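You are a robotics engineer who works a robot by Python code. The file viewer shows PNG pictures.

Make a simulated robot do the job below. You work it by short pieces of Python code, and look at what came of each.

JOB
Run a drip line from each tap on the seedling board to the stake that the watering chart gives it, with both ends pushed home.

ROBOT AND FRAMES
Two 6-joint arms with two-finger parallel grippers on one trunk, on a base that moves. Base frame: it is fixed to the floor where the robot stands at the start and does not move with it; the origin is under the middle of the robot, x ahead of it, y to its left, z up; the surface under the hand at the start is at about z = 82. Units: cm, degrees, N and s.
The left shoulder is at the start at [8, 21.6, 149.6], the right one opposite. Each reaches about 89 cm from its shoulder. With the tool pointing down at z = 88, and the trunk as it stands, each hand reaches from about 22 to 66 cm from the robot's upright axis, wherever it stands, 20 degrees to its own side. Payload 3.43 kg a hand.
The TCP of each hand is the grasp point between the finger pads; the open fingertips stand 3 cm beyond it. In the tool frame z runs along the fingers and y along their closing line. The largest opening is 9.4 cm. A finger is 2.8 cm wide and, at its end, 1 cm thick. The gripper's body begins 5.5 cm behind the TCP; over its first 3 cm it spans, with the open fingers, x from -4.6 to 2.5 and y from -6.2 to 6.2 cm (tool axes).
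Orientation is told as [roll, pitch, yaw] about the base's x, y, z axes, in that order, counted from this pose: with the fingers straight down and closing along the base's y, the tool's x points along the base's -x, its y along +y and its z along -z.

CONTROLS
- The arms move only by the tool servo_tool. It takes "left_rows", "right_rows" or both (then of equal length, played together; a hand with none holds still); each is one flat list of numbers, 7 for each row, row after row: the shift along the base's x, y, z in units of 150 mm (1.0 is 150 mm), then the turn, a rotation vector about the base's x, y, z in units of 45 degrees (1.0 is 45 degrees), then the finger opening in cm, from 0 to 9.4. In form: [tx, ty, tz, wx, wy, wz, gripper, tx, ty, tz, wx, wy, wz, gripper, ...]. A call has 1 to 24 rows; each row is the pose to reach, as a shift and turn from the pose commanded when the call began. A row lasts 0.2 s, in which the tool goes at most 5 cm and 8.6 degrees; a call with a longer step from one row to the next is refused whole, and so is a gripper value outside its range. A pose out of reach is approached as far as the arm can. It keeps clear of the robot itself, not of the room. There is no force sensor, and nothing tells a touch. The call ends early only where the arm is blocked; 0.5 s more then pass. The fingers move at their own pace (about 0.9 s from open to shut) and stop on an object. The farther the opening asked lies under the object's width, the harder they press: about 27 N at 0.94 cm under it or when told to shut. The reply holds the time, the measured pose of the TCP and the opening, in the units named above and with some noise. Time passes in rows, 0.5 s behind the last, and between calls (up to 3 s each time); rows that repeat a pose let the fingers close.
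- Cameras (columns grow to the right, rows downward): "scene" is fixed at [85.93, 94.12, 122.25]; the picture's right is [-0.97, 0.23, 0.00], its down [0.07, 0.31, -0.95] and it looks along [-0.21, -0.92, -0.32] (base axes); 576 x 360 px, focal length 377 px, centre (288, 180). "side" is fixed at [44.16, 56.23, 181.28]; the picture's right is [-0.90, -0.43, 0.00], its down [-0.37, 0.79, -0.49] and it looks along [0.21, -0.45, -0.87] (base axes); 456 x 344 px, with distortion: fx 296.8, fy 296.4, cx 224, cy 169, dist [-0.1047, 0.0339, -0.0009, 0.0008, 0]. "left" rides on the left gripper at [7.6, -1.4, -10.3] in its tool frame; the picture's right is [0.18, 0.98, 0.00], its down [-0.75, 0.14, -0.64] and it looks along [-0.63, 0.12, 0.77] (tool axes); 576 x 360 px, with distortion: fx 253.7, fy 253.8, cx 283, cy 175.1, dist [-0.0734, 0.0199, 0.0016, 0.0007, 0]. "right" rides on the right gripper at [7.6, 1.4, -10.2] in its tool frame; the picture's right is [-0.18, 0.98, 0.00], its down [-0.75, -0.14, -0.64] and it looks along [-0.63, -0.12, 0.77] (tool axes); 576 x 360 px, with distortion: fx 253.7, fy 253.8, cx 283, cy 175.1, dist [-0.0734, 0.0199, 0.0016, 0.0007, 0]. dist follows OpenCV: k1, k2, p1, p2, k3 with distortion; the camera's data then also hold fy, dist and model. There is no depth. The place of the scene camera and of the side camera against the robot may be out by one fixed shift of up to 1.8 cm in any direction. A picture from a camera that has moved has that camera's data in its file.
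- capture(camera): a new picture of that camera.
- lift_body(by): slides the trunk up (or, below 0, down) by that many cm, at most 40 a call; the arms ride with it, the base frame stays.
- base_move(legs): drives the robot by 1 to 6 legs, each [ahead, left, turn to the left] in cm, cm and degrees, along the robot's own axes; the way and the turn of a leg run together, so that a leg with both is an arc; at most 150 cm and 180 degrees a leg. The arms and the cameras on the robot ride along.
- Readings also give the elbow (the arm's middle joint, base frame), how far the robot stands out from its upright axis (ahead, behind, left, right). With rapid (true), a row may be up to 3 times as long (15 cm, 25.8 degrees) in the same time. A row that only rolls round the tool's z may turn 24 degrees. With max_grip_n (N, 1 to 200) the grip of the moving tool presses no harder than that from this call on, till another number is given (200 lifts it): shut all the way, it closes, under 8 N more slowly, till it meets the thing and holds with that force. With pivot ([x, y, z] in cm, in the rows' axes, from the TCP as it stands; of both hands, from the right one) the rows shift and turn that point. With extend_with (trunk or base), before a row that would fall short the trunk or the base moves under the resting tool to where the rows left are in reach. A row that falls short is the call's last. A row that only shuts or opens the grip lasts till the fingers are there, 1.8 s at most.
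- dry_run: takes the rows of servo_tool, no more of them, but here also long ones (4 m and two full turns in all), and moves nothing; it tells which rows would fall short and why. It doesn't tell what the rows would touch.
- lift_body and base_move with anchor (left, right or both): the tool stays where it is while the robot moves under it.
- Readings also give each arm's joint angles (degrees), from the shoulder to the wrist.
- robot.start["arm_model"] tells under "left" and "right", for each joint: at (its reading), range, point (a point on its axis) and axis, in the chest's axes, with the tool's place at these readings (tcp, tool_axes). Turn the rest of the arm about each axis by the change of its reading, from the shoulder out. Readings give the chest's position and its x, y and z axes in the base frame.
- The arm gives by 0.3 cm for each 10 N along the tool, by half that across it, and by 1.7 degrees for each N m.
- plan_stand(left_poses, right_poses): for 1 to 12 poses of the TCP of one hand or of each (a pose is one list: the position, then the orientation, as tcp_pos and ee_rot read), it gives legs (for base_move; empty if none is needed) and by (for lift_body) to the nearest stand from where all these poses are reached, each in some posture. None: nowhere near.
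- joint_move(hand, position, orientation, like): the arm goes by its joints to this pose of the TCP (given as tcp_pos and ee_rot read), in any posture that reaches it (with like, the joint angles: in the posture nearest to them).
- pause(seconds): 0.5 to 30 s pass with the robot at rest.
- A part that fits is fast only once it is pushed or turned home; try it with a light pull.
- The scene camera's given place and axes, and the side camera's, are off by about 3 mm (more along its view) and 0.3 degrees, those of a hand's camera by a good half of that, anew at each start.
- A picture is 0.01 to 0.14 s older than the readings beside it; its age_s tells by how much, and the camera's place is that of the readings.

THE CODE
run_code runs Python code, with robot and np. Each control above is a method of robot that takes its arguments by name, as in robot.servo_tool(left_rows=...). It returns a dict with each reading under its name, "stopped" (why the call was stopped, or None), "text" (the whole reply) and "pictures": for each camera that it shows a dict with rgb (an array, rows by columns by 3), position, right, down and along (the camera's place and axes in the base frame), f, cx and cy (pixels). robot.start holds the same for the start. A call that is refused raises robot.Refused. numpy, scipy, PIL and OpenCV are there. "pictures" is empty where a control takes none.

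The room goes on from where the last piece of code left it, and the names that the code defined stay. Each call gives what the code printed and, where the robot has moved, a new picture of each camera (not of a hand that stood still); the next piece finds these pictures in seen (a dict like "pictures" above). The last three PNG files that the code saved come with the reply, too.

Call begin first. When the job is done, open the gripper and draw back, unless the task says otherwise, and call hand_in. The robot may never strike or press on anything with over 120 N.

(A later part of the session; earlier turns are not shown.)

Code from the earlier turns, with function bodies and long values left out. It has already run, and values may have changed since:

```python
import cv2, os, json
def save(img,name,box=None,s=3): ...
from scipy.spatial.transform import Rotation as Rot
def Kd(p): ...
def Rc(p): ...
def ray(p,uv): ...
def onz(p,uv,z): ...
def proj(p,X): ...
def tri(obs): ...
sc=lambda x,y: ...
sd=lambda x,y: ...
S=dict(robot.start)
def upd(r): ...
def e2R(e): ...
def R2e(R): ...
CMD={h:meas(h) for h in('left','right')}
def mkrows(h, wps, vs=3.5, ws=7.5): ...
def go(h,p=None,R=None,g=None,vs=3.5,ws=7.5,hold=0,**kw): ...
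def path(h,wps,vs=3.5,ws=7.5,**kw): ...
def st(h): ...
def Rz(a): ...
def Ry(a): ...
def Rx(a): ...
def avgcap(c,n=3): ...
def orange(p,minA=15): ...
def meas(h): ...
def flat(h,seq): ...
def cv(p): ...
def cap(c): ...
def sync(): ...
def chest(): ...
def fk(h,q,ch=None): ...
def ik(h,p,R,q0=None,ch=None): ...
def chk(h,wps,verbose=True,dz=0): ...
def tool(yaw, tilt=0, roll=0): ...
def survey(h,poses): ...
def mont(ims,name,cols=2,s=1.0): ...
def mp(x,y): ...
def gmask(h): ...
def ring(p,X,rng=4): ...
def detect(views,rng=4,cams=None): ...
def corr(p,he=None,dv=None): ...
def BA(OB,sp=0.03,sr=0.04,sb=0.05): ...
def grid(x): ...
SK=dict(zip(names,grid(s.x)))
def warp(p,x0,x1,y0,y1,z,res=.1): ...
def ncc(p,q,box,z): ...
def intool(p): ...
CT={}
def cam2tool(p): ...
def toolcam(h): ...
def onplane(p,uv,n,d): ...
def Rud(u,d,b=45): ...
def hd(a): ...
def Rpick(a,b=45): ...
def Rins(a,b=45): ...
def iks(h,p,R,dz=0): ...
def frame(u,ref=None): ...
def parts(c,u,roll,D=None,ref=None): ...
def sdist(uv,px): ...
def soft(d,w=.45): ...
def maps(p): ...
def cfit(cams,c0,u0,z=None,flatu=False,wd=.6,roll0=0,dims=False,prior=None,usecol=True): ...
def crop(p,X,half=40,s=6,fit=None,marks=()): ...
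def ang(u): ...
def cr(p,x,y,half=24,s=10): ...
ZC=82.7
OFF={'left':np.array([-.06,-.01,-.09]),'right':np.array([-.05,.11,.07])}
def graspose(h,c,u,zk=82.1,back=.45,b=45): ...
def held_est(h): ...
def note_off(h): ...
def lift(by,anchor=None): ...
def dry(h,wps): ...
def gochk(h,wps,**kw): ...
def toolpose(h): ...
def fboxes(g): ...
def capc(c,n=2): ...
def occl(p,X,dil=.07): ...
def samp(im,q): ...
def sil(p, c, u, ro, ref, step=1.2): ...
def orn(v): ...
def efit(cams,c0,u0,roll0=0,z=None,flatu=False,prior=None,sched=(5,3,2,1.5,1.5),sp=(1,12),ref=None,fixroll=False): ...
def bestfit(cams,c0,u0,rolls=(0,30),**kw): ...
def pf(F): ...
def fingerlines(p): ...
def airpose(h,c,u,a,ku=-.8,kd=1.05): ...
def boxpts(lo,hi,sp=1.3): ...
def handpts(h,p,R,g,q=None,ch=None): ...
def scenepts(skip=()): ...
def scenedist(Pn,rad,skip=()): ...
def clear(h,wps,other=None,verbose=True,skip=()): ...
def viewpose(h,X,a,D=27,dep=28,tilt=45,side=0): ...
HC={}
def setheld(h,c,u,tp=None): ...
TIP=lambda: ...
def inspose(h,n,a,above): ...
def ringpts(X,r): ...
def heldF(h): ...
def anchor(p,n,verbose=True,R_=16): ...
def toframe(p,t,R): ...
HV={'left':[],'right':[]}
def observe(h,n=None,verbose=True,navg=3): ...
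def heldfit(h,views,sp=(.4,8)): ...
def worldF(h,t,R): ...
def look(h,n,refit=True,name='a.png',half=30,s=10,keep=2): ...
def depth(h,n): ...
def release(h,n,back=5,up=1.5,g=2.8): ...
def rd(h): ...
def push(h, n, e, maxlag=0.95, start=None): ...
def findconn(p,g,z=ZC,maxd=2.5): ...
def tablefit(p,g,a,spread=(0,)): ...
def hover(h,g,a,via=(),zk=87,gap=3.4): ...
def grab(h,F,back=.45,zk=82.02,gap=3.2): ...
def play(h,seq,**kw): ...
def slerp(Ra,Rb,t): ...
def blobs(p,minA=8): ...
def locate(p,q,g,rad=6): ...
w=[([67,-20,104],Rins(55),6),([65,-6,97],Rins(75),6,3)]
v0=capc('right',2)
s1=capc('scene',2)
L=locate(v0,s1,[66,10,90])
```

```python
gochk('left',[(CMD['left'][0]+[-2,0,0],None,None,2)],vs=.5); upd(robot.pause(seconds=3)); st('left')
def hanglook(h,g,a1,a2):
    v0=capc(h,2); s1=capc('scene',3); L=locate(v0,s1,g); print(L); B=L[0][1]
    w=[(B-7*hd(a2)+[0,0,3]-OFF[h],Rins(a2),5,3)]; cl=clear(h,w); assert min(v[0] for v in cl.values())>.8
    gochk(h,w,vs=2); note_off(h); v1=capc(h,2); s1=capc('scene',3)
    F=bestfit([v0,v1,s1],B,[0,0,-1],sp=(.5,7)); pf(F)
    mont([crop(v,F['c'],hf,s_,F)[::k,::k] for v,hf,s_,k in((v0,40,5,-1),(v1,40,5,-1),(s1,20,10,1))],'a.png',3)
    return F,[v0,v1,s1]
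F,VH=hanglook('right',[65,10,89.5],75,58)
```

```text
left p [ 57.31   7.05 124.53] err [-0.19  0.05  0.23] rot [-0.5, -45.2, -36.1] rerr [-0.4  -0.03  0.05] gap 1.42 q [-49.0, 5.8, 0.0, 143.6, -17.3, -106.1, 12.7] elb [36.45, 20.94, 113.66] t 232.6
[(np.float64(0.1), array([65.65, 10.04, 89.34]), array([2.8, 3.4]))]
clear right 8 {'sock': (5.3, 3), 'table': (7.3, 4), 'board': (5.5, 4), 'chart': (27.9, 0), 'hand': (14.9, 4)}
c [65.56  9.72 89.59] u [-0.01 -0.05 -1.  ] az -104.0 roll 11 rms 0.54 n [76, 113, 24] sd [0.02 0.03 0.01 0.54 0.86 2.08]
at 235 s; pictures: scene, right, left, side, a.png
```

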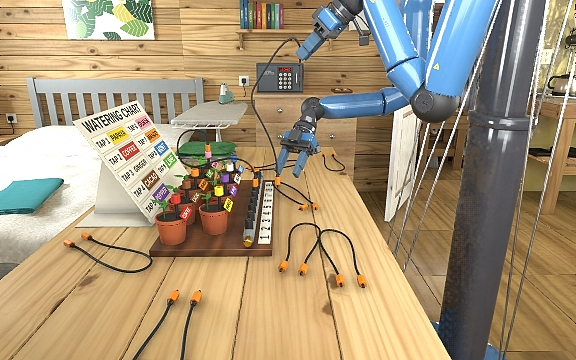

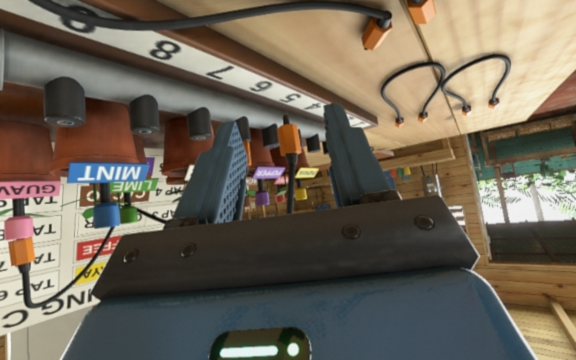

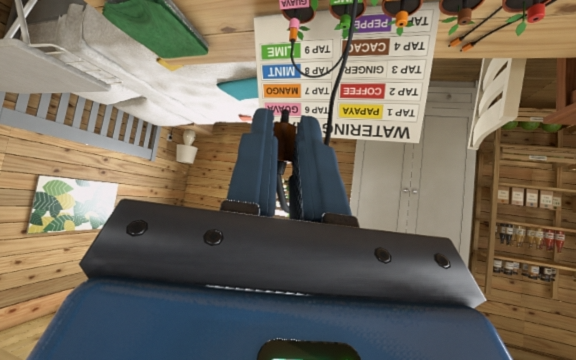

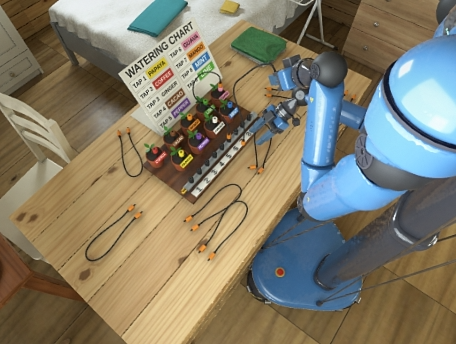

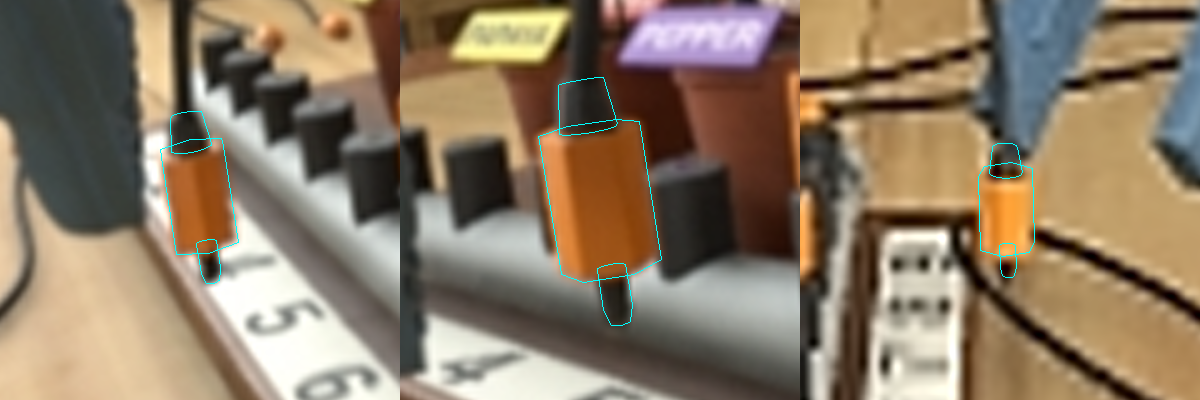

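```python
def catch(h,F,VH,a,ku=-.65,kd=1.0):
    p,R,d=airpose(h,F['c'],F['u'],a,ku,kd); w=[(p-3.5*d,R,3.5,1),(p,R,None,3)]; cl=clear(h,w); assert min(v[0] for v in cl.values())>.4
    gochk(h,w,vs=1.2); note_off(h); v=capc(h,2); s1=capc('scene',2)
    F2=bestfit(VH[:2]+[v,s1],F['c'],F['u'],sp=(.3,4)); pf(F2); ims=[crop(v,F['c'],40,5,F2)[::-1,::-1],crop(s1,F['c'],20,10,F2)]
    if np.linalg.norm(F2['c']-F['c'])>.5: mont(ims,'a.png',2); raise RuntimeError('moved')
    p,R,d=airpose(h,F2['c'],F2['u'],a,ku,kd); go(h,p,R,hold=2); setheld(h,F2['c'],F2['u']); go(h,g=0,hold=1); HV[h]=[]
    ims+=[crop(capc(h,1),F['c'],40,5,F2)[::-1,::-1],crop(capc('scene',1),F['c'],20,10)]; mont(ims,'a.png',4)
    print('gap',S[h+'_finger_gap'],HC[h]); assert S[h+'_finger_gap']>1.1
def measure(h,n,name='b.png',add=False):
    a,b,(t,R)=observe(h,n); V=[toframe(a,t,R),toframe(b,t,R)]; HV[h]=(HV[h] if add else [])+V
    F=heldfit(h,HV[h]); mont([np.clip(255*(crop(v,F['c']+.5*F['u'],36,7,F)/255.)**.75,0,255)[::-1,::-1] for v in HV[h][-2:]],name,2); return F
def safe(h,w,mn=.8,**kw):
    cl=clear(h,w,skip=kw.pop('skip',()))
    if min(v[0] for v in cl.values())<mn: raise RuntimeError('clearance')
    gochk(h,w,**kw); note_off(h)
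catch('right',F,VH,58)
pr,Rr=inspose('right','T9',60,1.5); pl,Rl=viewpose('left',SK['T9']+[0,0,1],-65,27)
safe('left',[([60,8,118],Rins(-35),None)],vs=2.5)
safe('right',[(CMD['right'][0]+[0,-3,4],None,None),(pr+[-2,0,2],Rr,None),(pr,Rr,None,3)],vs=2)
safe('left',[([63,9,109],Rins(-55),None),(pl,Rl,None,3)],vs=2.5)
F=measure('right','T9')
```

```text
clear right 7 {'sock': (2.9, 3), 'table': (6.3, 3), 'board': (4.6, 3), 'chart': (26.5, 3), 'hand': (12.0, 3)}
c [65.57  9.71 89.6 ] u [-0.01 -0.06 -1.  ] az -105.1 roll 12 rms 0.51 n [75, 113, 144, 24] sd [0.01 0.02 0.01 0.4  0.56 1.47]
gap 1.29 (array([-0.23, -0.  ,  2.75]), array([0.71, 0.  , 0.71]))
clear left 3 {'sock': (26.1, 2), 'table': (30.2, 1), 'board': (31.7, 2), 'chart': (45.3, 2), 'hand': (7.8, 2)}
clear right 12 {'sock': (2.3, 8), 'table': (8.4, 0), 'board': (6.6, 0), 'chart': (22.6, 8), 'hand': (7.9, 0)}
clear left 12 {'sock': (6.6, 8), 'table': (15.0, 8), 'board': (13.2, 8), 'chart': (27.9, 8), 'hand': (7.2, 7)}
anchor right [ 0.14 -0.06  0.01] [('T8', np.float64(0.75), [-0.2, 0.0]), ('T9', np.float64(0.84), [-0.1, 0.0])]
anchor left [0.03 0.01 0.  ] [('T8', np.float64(0.9), [-0.1, -0.0]), ('T9', np.float64(0.7), [0.1, 0.0])]
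held right c [-0.25 -0.04  2.77] beta 40.3 uy -0.2 tip [ 1.05 -0.05  4.3 ] roll 24 rms 0.34 [36, 51] [0.01 0.01 0.01 0.38 0.67 3.14]
at 246 s; pictures: scene, right, left, side, a.png, b.png
```

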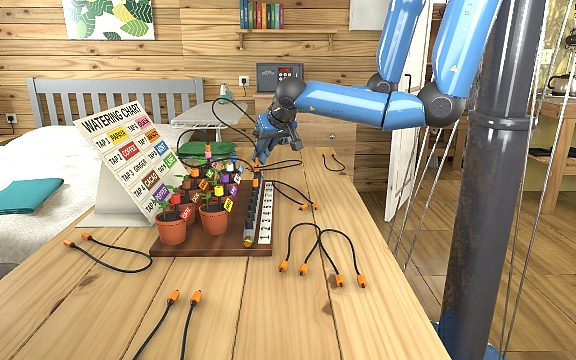

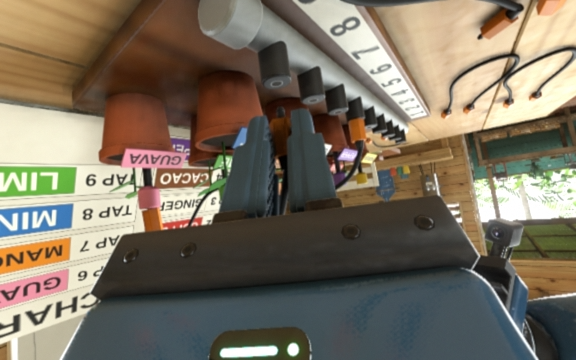

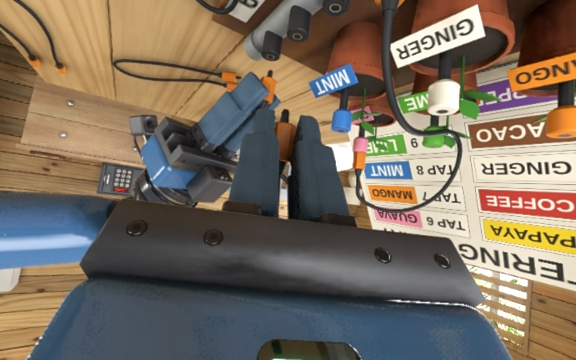

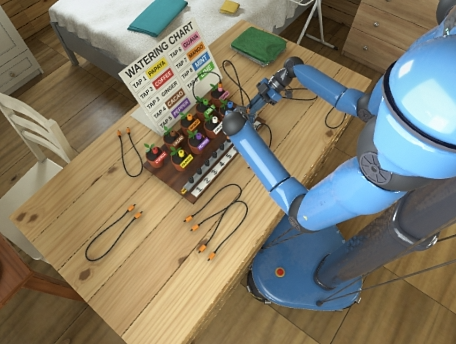

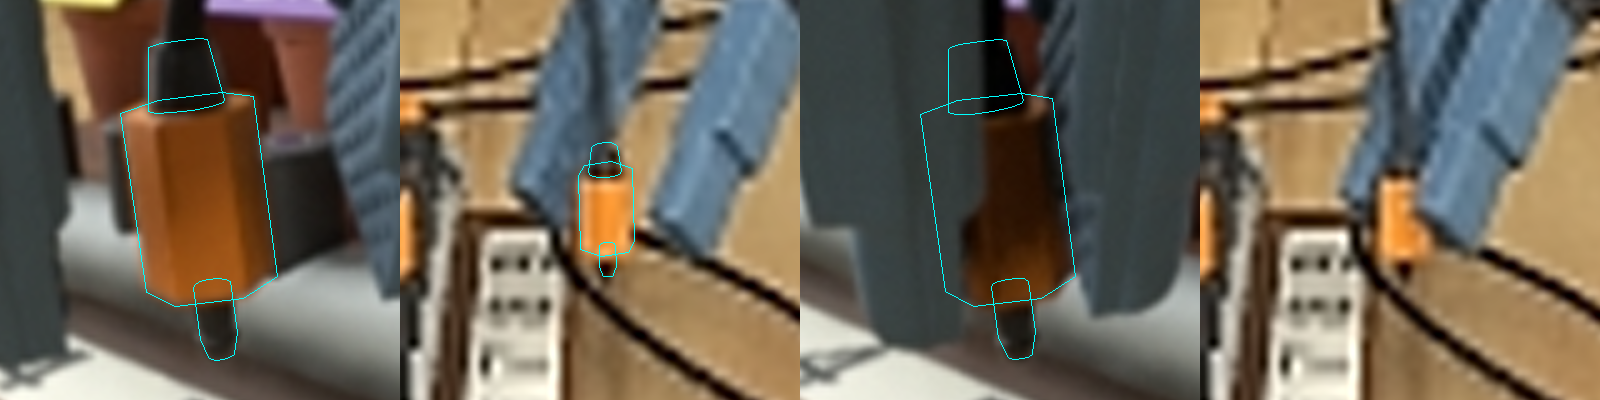

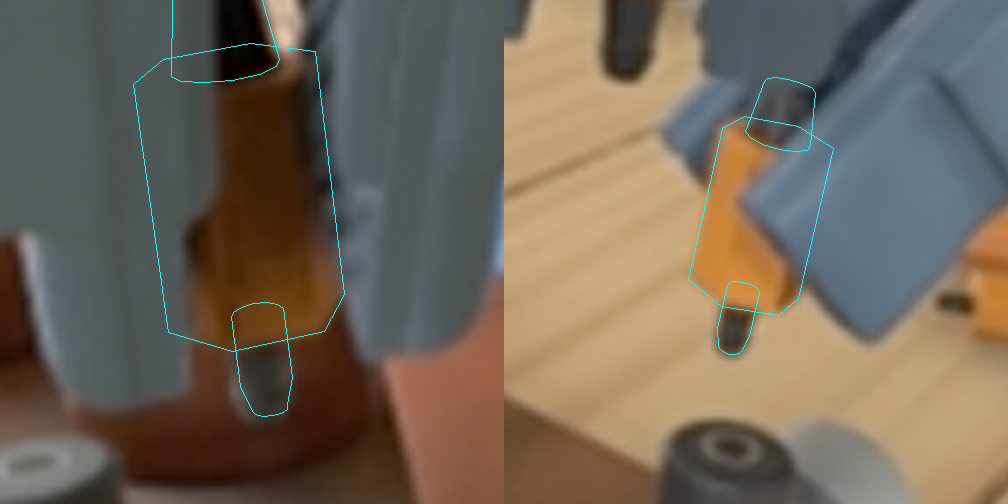

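```python
def align(h,n,a,above=.4):
    p,R=inspose(h,n,a,above); safe(h,[(p+[0,0,.7],R,None),(p,R,None,3)],mn=.4,vs=1.5)
    return look(h,n,half=26,s=8)
e,W,ab=align('right','T9',55)
```

```text
clear right 5 {'sock': (1.6, 1), 'table': (7.4, 1), 'board': (5.6, 1), 'chart': (22.1, 1), 'hand': (6.1, 1)}
held right c [-0.31 -0.06  2.89] beta 42.4 uy 0.5 tip [ 1.04 -0.04  4.37] roll 4 rms 0.6 [46, 54, 55] [0.01 0.01 0.01 0.34 0.64 2.32]
tip-socket [ 0.01 -0.07  0.4 ] axis [-1.6 -1.4] tool-cmd [-0.03 -0.11  0.05] anch 2 2
at 247 s; pictures: scene, right, side, a.png
```

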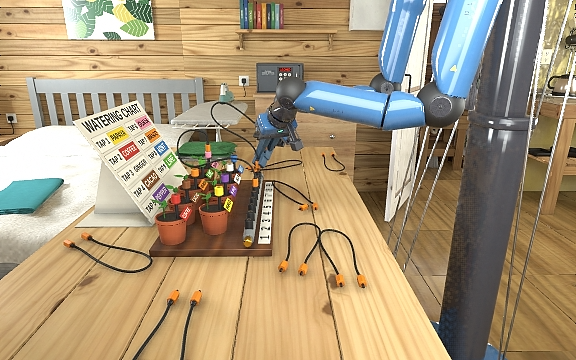

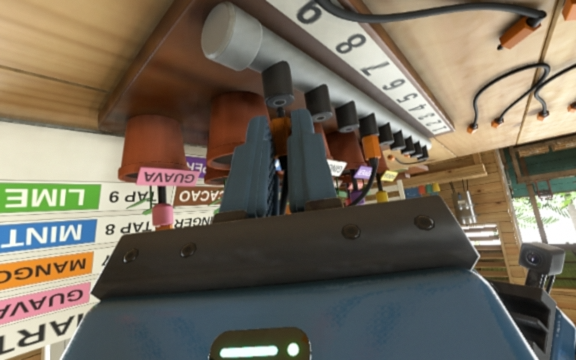

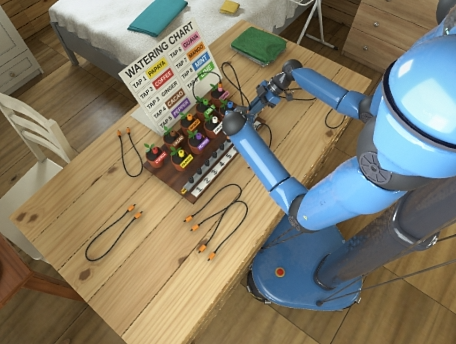

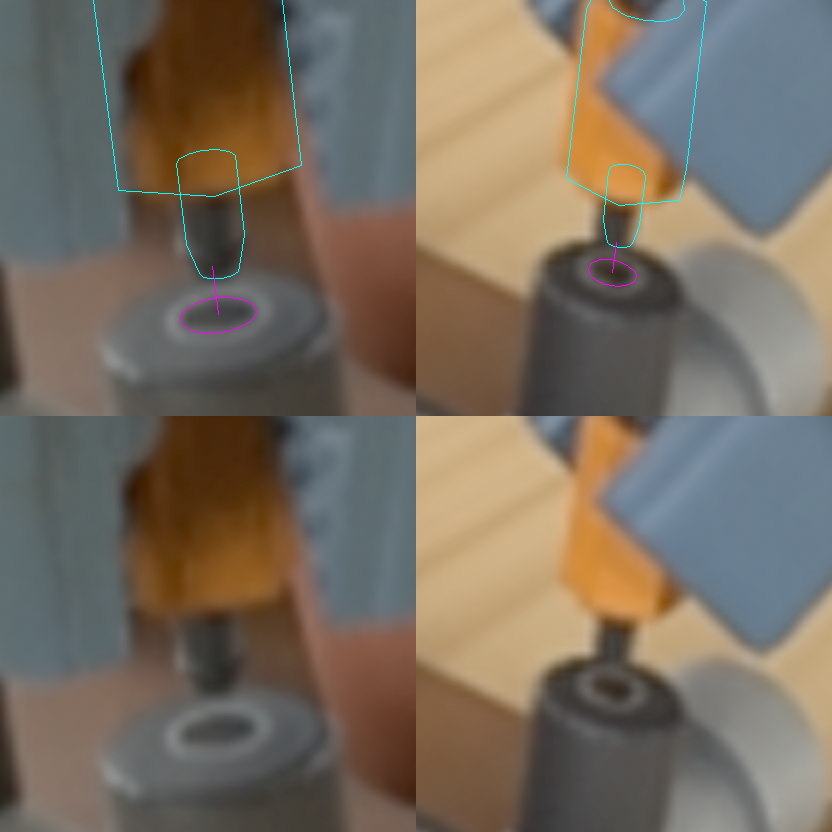

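```python
ok=push('right','T9',np.array([0,-.02,e[2]])); print(ok)
```

```text
cmd depth 0.55 real 0.32 lag [-0.03 -0.11  0.23] gap 1.29
cmd depth 1.15 real 0.78 lag [ 0.01 -0.12  0.37] gap 1.29
cmd depth 1.45 real 0.97 lag [ 0.05 -0.12  0.48] gap 1.28
cmd depth 1.60 real 0.98 lag [-0.   -0.12  0.62] gap 1.28
cmd depth 0.71 real 1.00 lag [ 0.02 -0.1  -0.3 ] gap 1.28
cmd depth 0.98 real 1.02 lag [ 0.01 -0.07 -0.04] gap 1.28
True
at 253 s; pictures: scene, right, side, b.png
```

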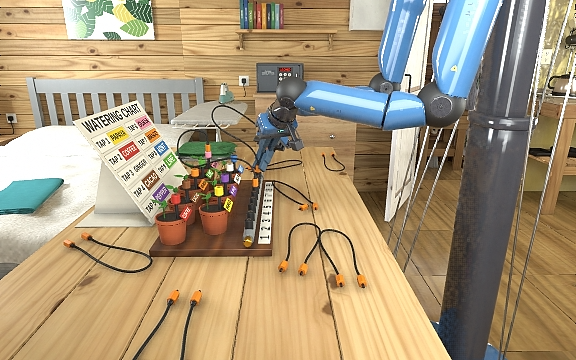

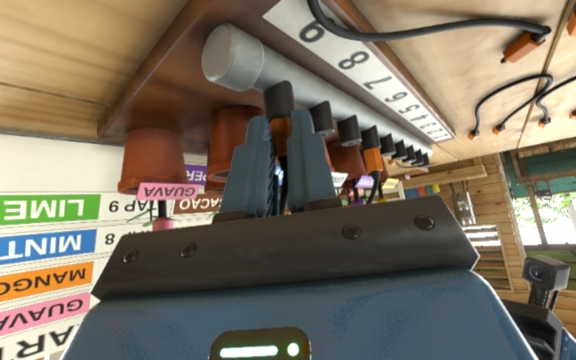

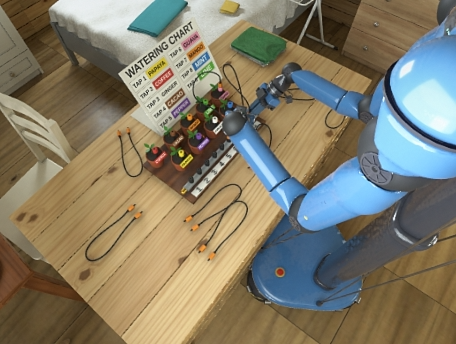

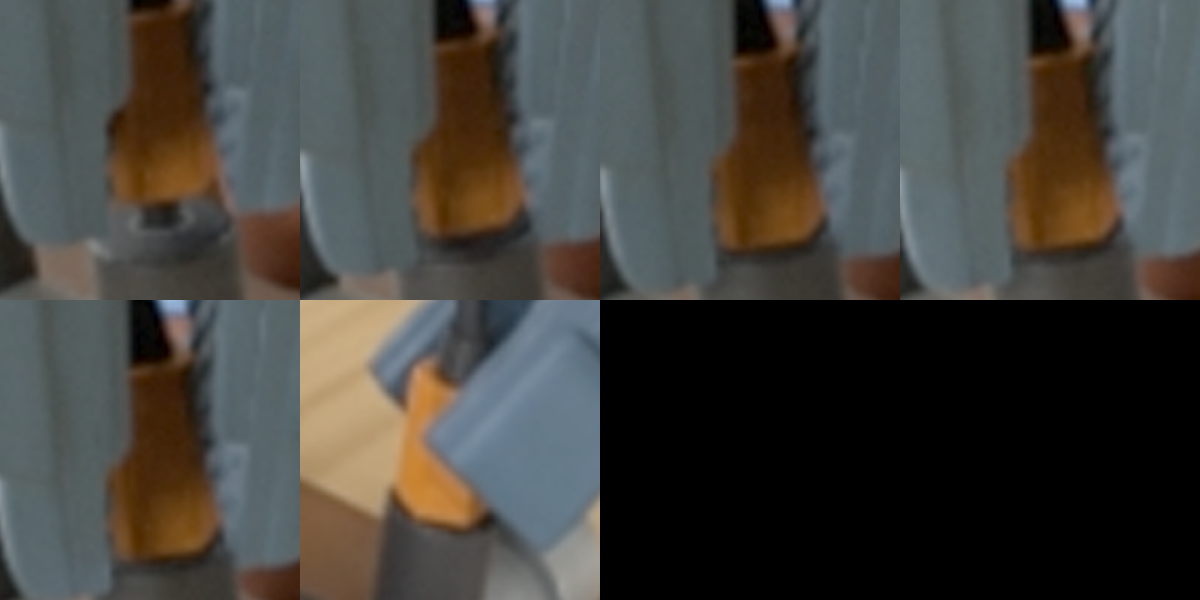

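```python
release('right','T9',4,2)
lift(-12,'both')
pv,Rv=viewpose('right',SK['green']+[0,0,1],45,27,28)
pl,Rl=inspose('left','green',-72,1.5)
safe('right',[([67,-12,102],Rins(50),1.5,1)],vs=2.5)
safe('left',[(CMD['left'][0]+[1,2,6],None,None),(pl+[0,1,5],Rl,None),(pl,Rl,None,3)],vs=2)
safe('right',[(pv+[-3,-3,1],Rv,None),(pv,Rv,None,3)],vs=2.5)
F=measure('left','green')
```

```text
chest z 137.48 {'left': array([-0.09,  0.06,  0.23]), 'right': array([-0.01, -0.  ,  0.15])}
clear right 5 {'sock': (4.8, 0), 'table': (10.3, 0), 'board': (8.5, 0), 'chart': (25.6, 0), 'hand': (11.0, 0)}
clear left 16 {'sock': (2.3, 12), 'table': (14.2, 0), 'board': (12.7, 12), 'chart': (12.9, 12), 'hand': (13.5, 0)}
clear right 11 {'sock': (7.6, 7), 'table': (14.0, 1), 'board': (16.2, 0), 'chart': (22.0, 7), 'hand': (6.8, 7)}
anchor left [-0.05 -0.04  0.04] [('blue', np.float64(0.82), [-0.0, 0.3]), ('green', np.float64(0.83), [-0.0, -0.0])]
anchor right [ 0.08 -0.    0.12] [('orange', np.float64(0.81), [0.0, -0.0]), ('green', np.float64(0.93), [-0.0, 0.1])]
held left c [-0.66  0.05  2.96] beta 52.8 uy -0.6 tip [0.94 0.03 4.17] roll 7 rms 0.55 [55, 60] [0.01 0.01 0.02 0.3  0.67 2.24]
at 267 s; pictures: scene, right, left, side, b.png
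```

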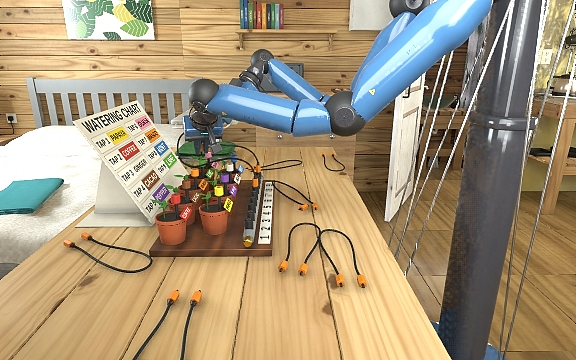

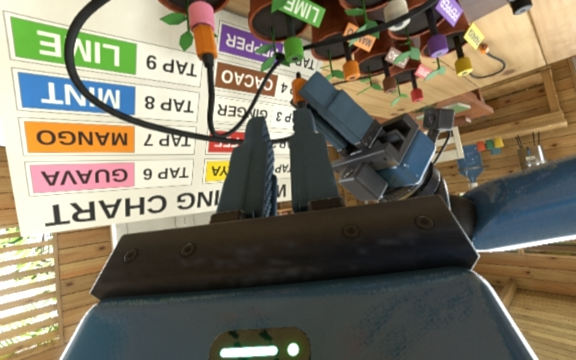

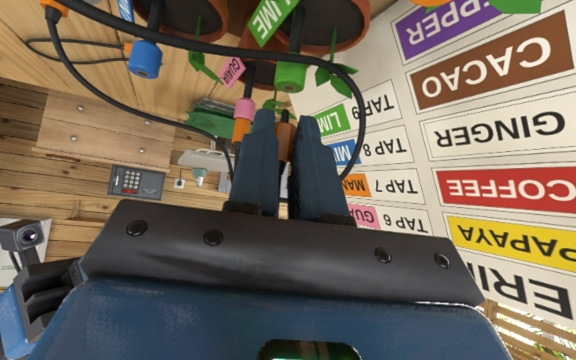

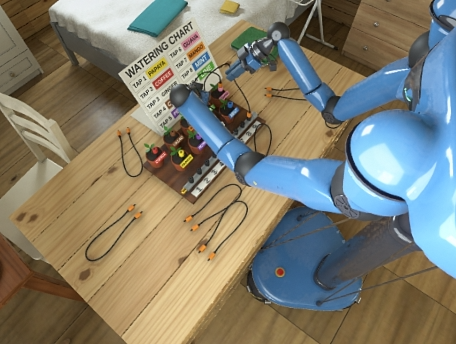

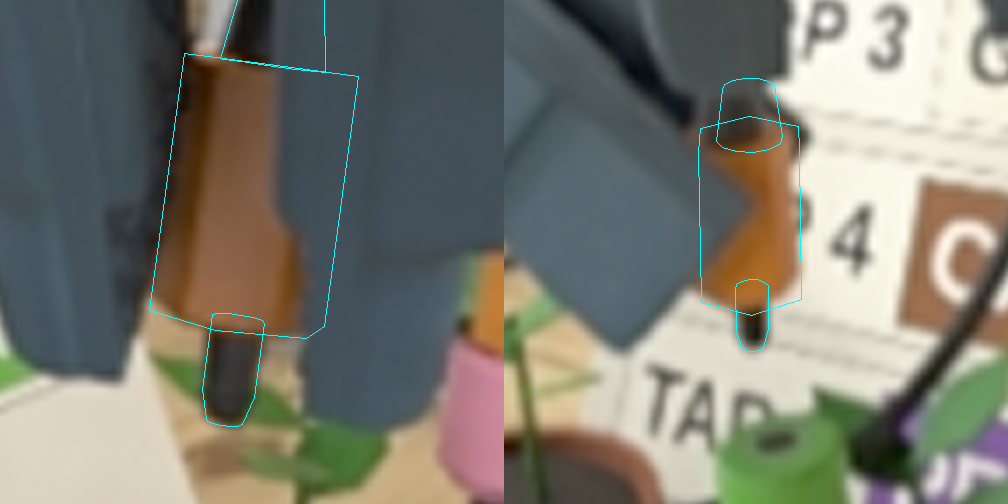

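```python
e,W,ab=align('left','green',-72)
p,R=inspose('left','green',-72,-1.0); print(clear('left',[(p,R,None)]), p+OFF['left']+R@CT['left'][0])
```

```text
clear left 6 {'sock': (1.3, 2), 'table': (13.3, 2), 'board': (11.5, 2), 'chart': (12.2, 2), 'hand': (7.3, 0)}
held left c [-0.65  0.05  2.9 ] beta 51.0 uy -0.3 tip [0.91 0.04 4.17] roll 5 rms 0.58 [56, 60, 58] [0.01 0.01 0.01 0.29 0.46 1.39]
tip-socket [-0.11 -0.07  0.52] axis [ 0.2 -1.7] tool-cmd [-0.04 -0.05  0.06] anch 2 1
clear left 1 {'sock': (0.5, 0), 'table': (11.9, 0), 'board': (10.1, 0), 'chart': (11.4, 0), 'hand': (7.7, 0)}
{'sock': (0.5, 0), 'table': (11.9, 0), 'board': (10.1, 0), 'chart': (11.4, 0), 'hand': (7.7, 0)} [80.95 19.45 97.38]
at 272 s; pictures: scene, left, side, a.png
```

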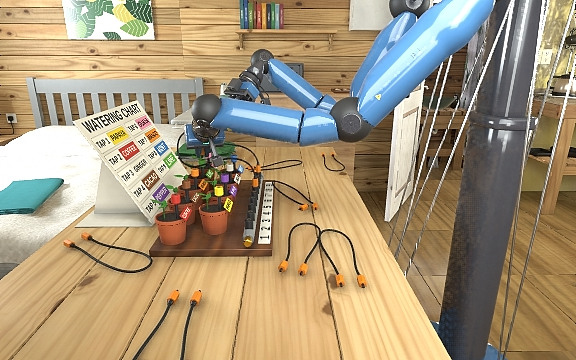

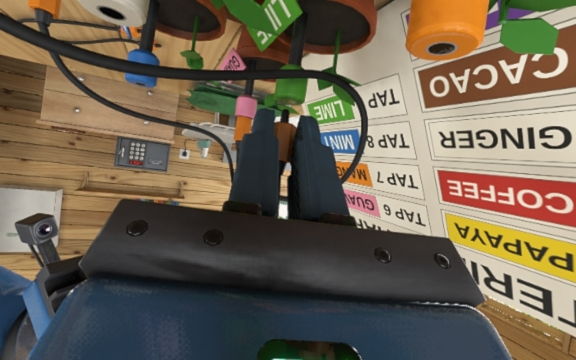

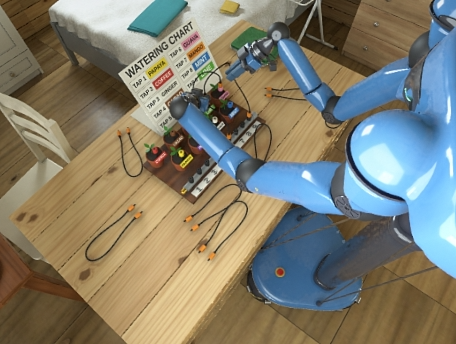

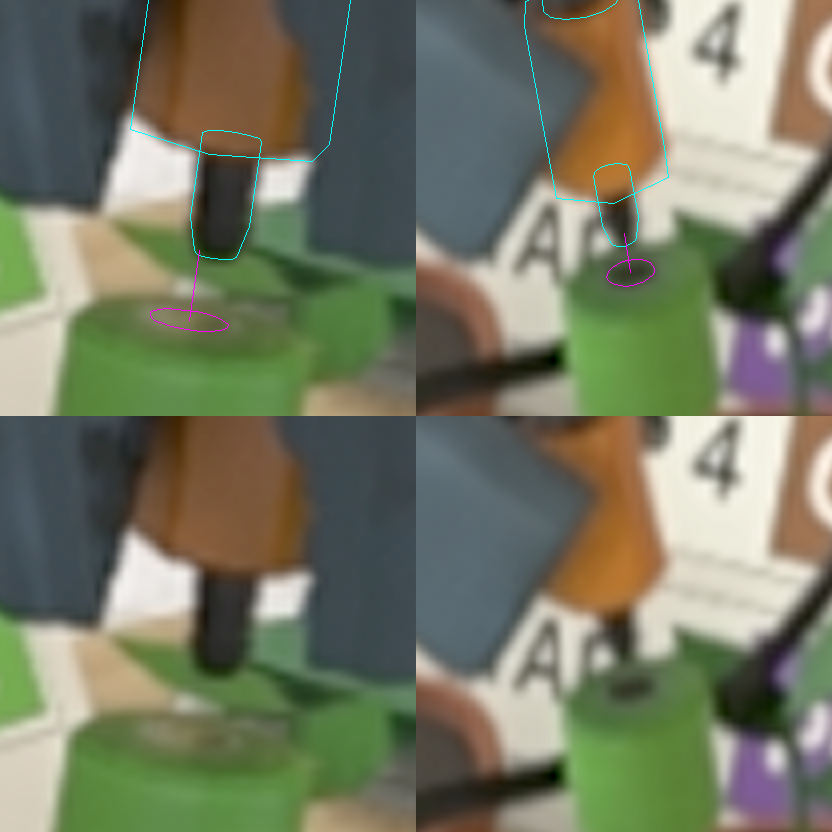

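```python
ok=push('left','green',e); print(ok)
```

```text
cmd depth 0.55 real 0.24 lag [-0.06 -0.08  0.31] gap 1.29
cmd depth 1.15 real 0.53 lag [-0.08  0.    0.62] gap 1.29
cmd depth 1.45 real 0.90 lag [-0.06 -0.07  0.55] gap 1.29
cmd depth 1.60 real 0.93 lag [-0.09 -0.07  0.67] gap 1.29
cmd depth 0.66 real 0.86 lag [ 0.03 -0.05 -0.2 ] gap 1.29
cmd depth 0.93 real 0.80 lag [-0.03 -0.04  0.13] gap 1.29
True
at 280 s; pictures: scene, left, side, b.png
```

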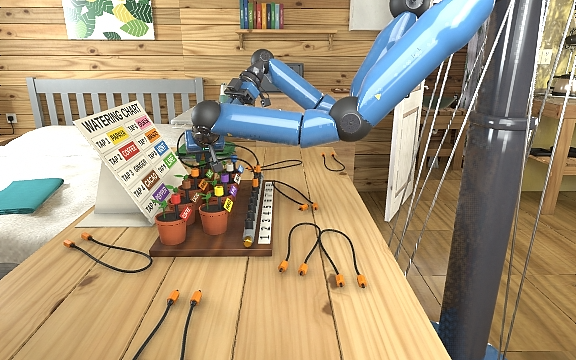

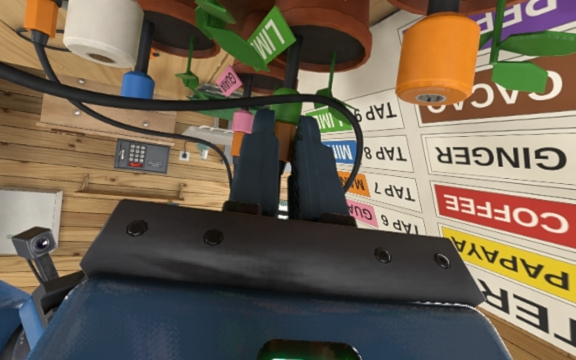

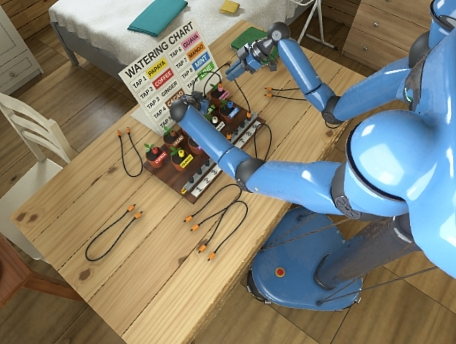

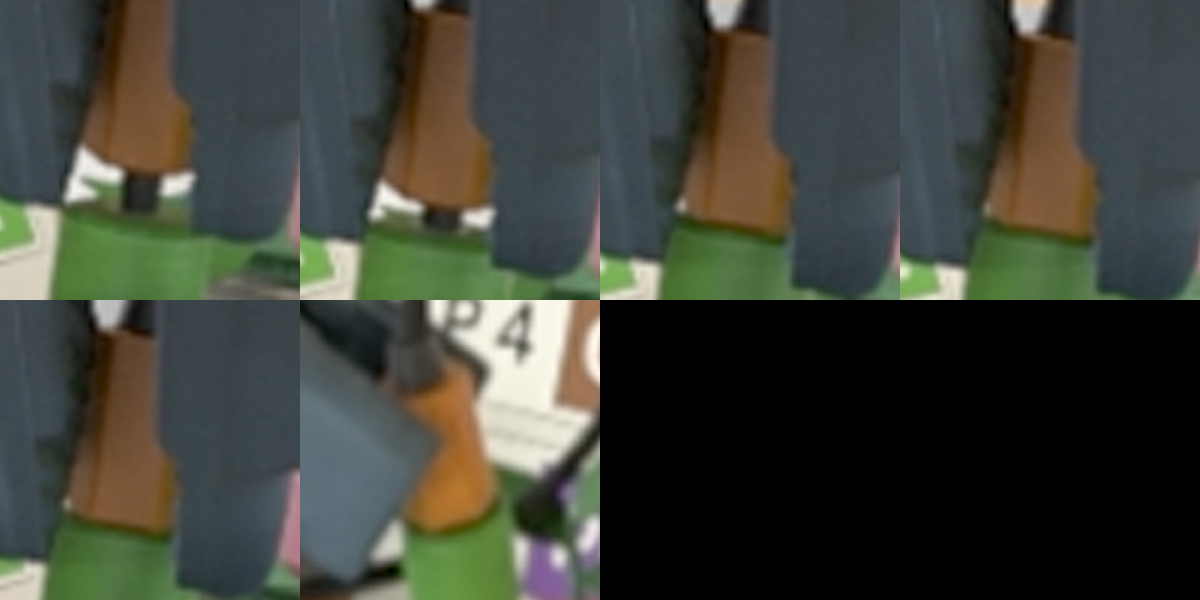

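```python
release('left','green',2.5,3)
safe('right',[(CMD['right'][0]-7*hd(45)+[0,0,1],None,None),([68,-20,106],Rins(40),None,1)],vs=2)
safe('left',[(CMD['left'][0]+[-2.5,7,4],Rins(-65),None),([72,38,105],tool(-35,45),3.4,1)],vs=2.5)
lift(12,'both')
s1=capc('scene',2); s2=capc('side',2)
save(s1,'a.png',(130,90,390,300),4); save(s2,'b.png',(110,60,360,270),4)
```

```text
clear right 10 {'sock': (9.0, 0), 'table': (14.3, 8), 'board': (19.9, 0), 'chart': (23.5, 0), 'hand': (11.8, 0)}
clear left 15 {'sock': (4.2, 0), 'table': (14.1, 13), 'board': (14.0, 0), 'chart': (14.2, 0), 'hand': (29.4, 0)}
chest z 149.44 {'left': array([-0.06,  0.06,  0.16]), 'right': array([-0.15, -0.02,  0.12])}
at 291 s; pictures: scene, right, left, side, a.png, b.png
```

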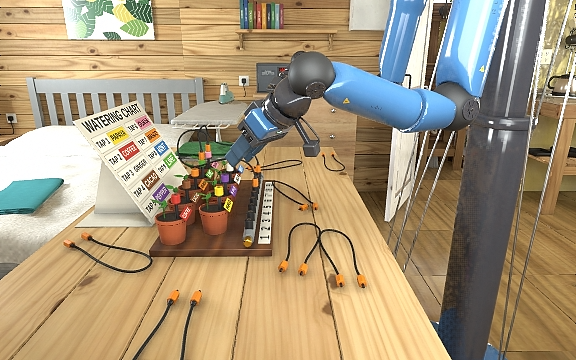

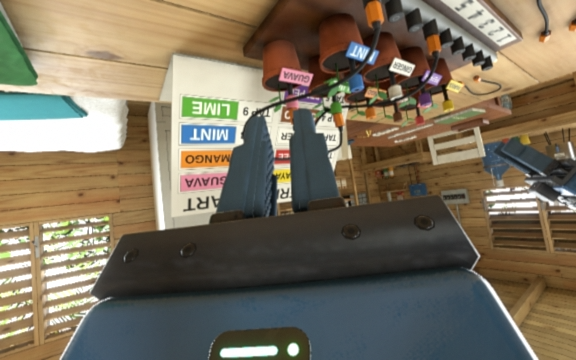

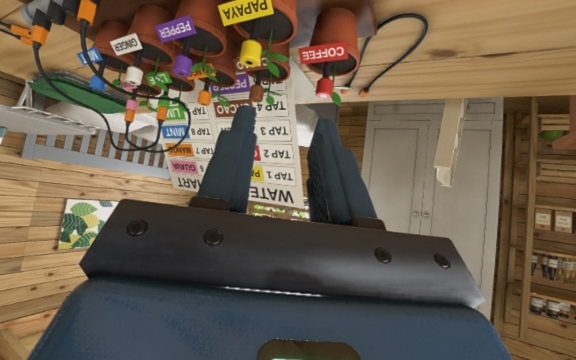

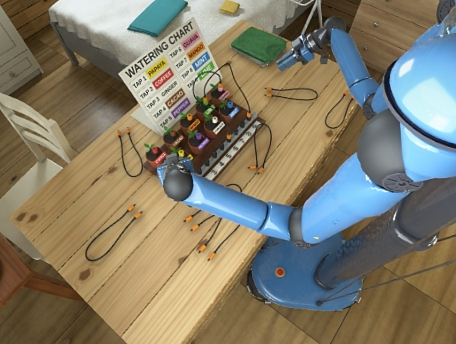

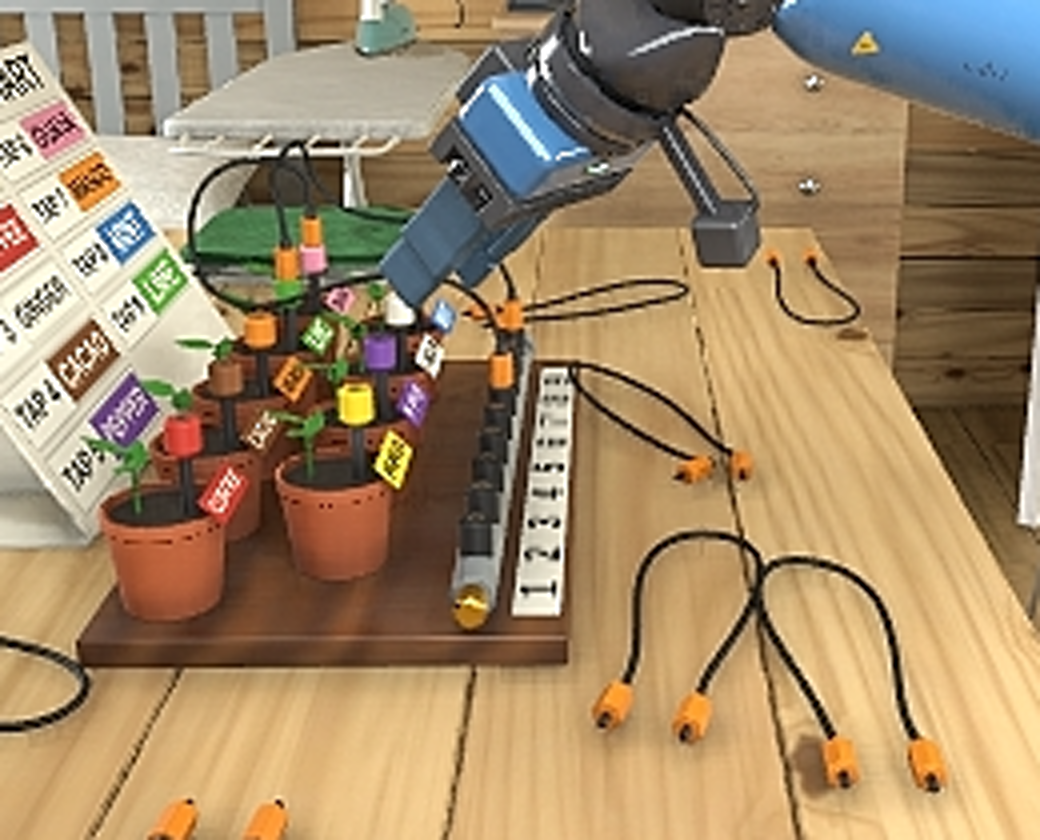

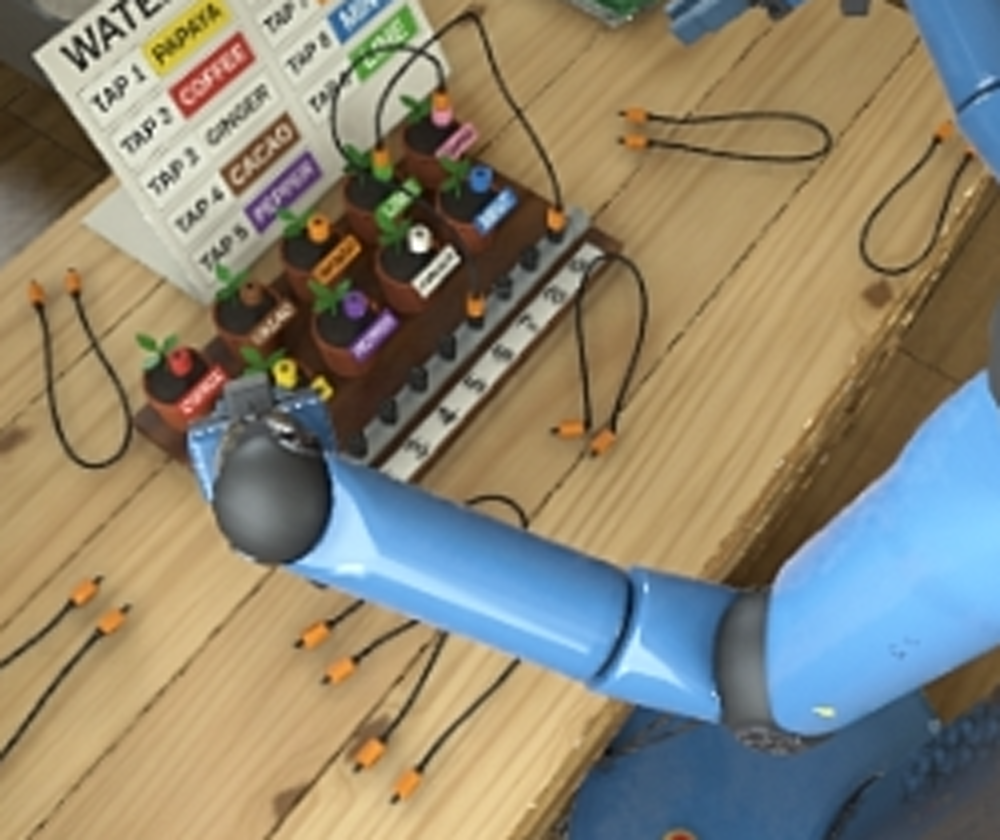

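```python
s2p=lambda x,y:(110+(x+.5)/4-.5,60+(y+.5)/4-.5)
c1=onz(s2,s2p(571,429),ZC); t1=onz(s2,s2p(552,431),ZC); c2=onz(s2,s2p(603,441),ZC); print(c1,ang(t1-c1),c2)
p,R=graspose('right',c1,hd(ang(t1-c1)),87); print(iks('right',p,R))
via=[([62,-8,102],tool(-10,20),2.8),([60,4,98],tool(-70,-15),None)]
chk('right',via+[(p,R,None)])
```

```text
[58.12 12.99 82.7 ] 43.670064110073426 [54.87 12.24 82.7 ]
[([-30.0, -18.0, 0.0, 98.0, 16.0, -37.0, 157.0], 15)]
chk right n 18 worst margin 8.3 (9, array([ -13.,    0.,    0.,  106.,   10., -107.,   76.])) end q [-30. -18.   0.  98.  16. -37. 157.] elbow z 113.0 jump 17
at 291 s; pictures: none, as the robot has not moved
```

```python
F=hover('right',c1,44,via,gap=2.8)
```

```text
clear right 34 {'sock': (10.0, 24), 'table': (5.2, 30), 'board': (7.3, 30), 'chart': (31.6, 0), 'hand': (22.8, 19)}
c [58.42 12.95 82.7 ] u [0.69 0.73 0.  ] az 46.6 roll 33 rms 0.58 n [107] sd [ 0.01  0.01  1.   12.    0.33  0.92]
at 298 s; pictures: scene, right, side, a.png
```

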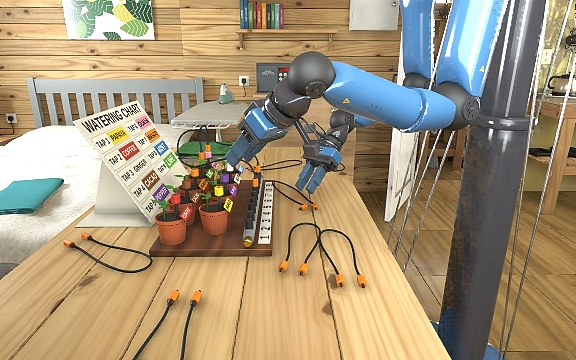

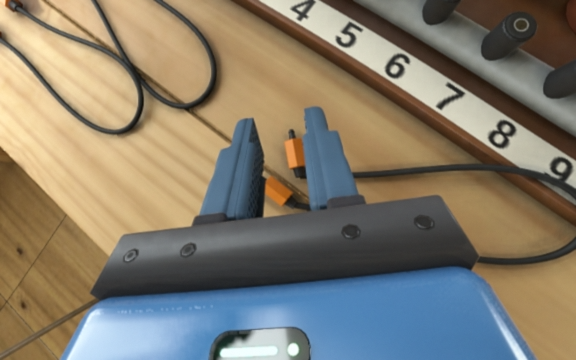

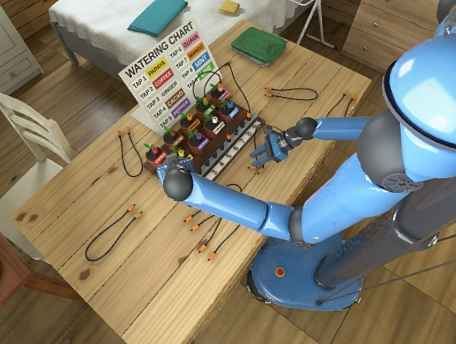

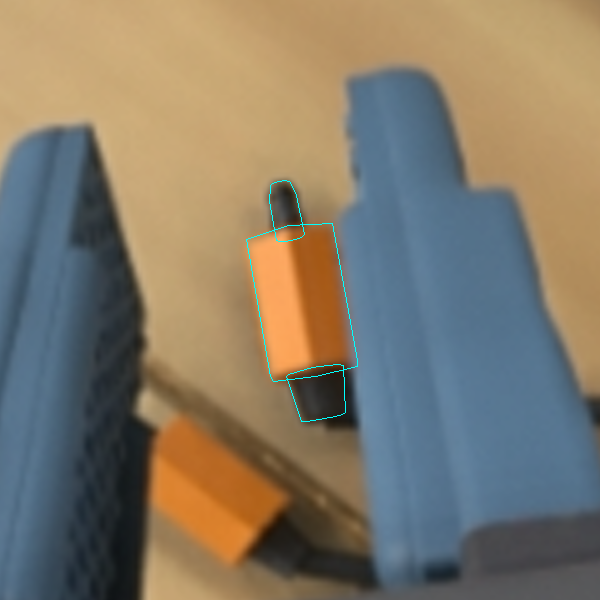

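```python
grab('right',F,back=.35,zk=81.97,gap=2.7); assert S['right_finger_gap']>1.1
R1=CMD['right'][1]
w=[([59,10,100],tool(-70,-10),None),([60,14,110],tool(-10,25),None),([59,17,124.3],Rins(25),None,3)]
clear('right',w); chk('right',w)
```

```text
c [58.39 12.73 82.7 ] u [0.68 0.74 0.  ] az 47.4 roll 31 rms 0.49 n [123] sd [ 0.01  0.01  1.   12.    0.25  0.73]
gap 1.45 (array([-0.64,  0.  ,  2.73]), array([ 0.71, -0.  ,  0.71]))
clear right 30 {'sock': (10.4, 0), 'table': (6.0, 0), 'board': (7.8, 0), 'chart': (33.7, 0), 'hand': (14.9, 18)}
chk right n 19 worst margin 3.5 (8, array([ -37.,    6.,    0.,  112.,   -7., -112.,   74.])) end q [ -47.    7.    0.  141.  -16. -105.   12.] elbow z 112.9 jump 13
at 302 s; pictures: scene, right, side, a.png
```

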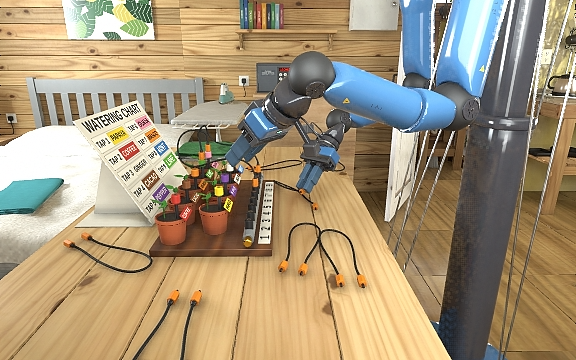

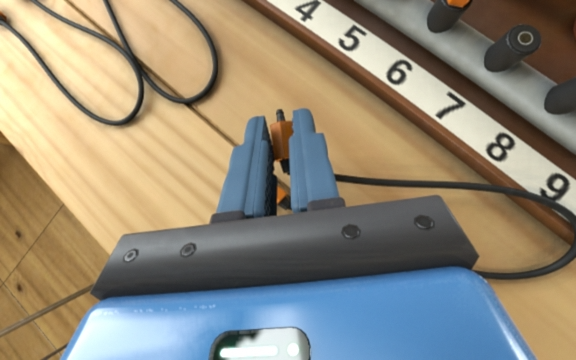

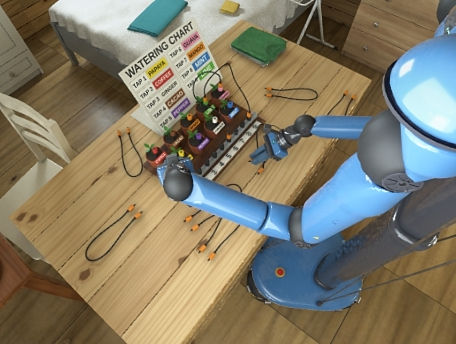

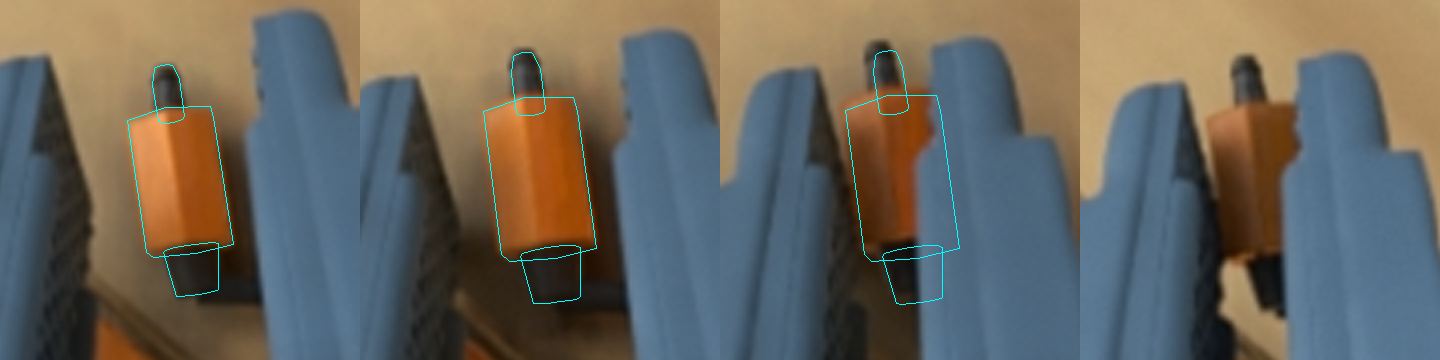

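```python
safe('right',w,vs=2,ws=6)
safe('left',[([68,36,102],Rins(-60),6),([65,30,97],Rins(-75),6,3)]); upd(robot.pause(seconds=3))
v0=capc('left',2); s1=capc('scene',2); s2=capc('side',2); print(locate(v0,s1,[65,14,90],9),locate(v0,s2,[65,14,90],9)); st('right')
save(s1,'b.png',(180,40,400,290),4)
```

```text
clear right 30 {'sock': (10.4, 0), 'table': (6.0, 0), 'board': (7.8, 0), 'chart': (33.7, 0), 'hand': (14.9, 18)}
clear left 11 {'sock': (6.7, 7), 'table': (12.1, 7), 'board': (10.3, 7), 'chart': (28.1, 7), 'hand': (17.9, 6)}
[] []
right p [ 58.92  17.22 124.27] err [-0.08  0.22 -0.03] rot [-0.4, -44.7, 13.4] rerr [-0.38  0.15 -0.38] gap 1.45 q [-47.4, 7.5, 0.0, 140.9, -16.6, -105.2, 12.0] elb [30.88, -9.76, 114.08] t 315.3
at 315 s; pictures: scene, right, left, side, b.png
```

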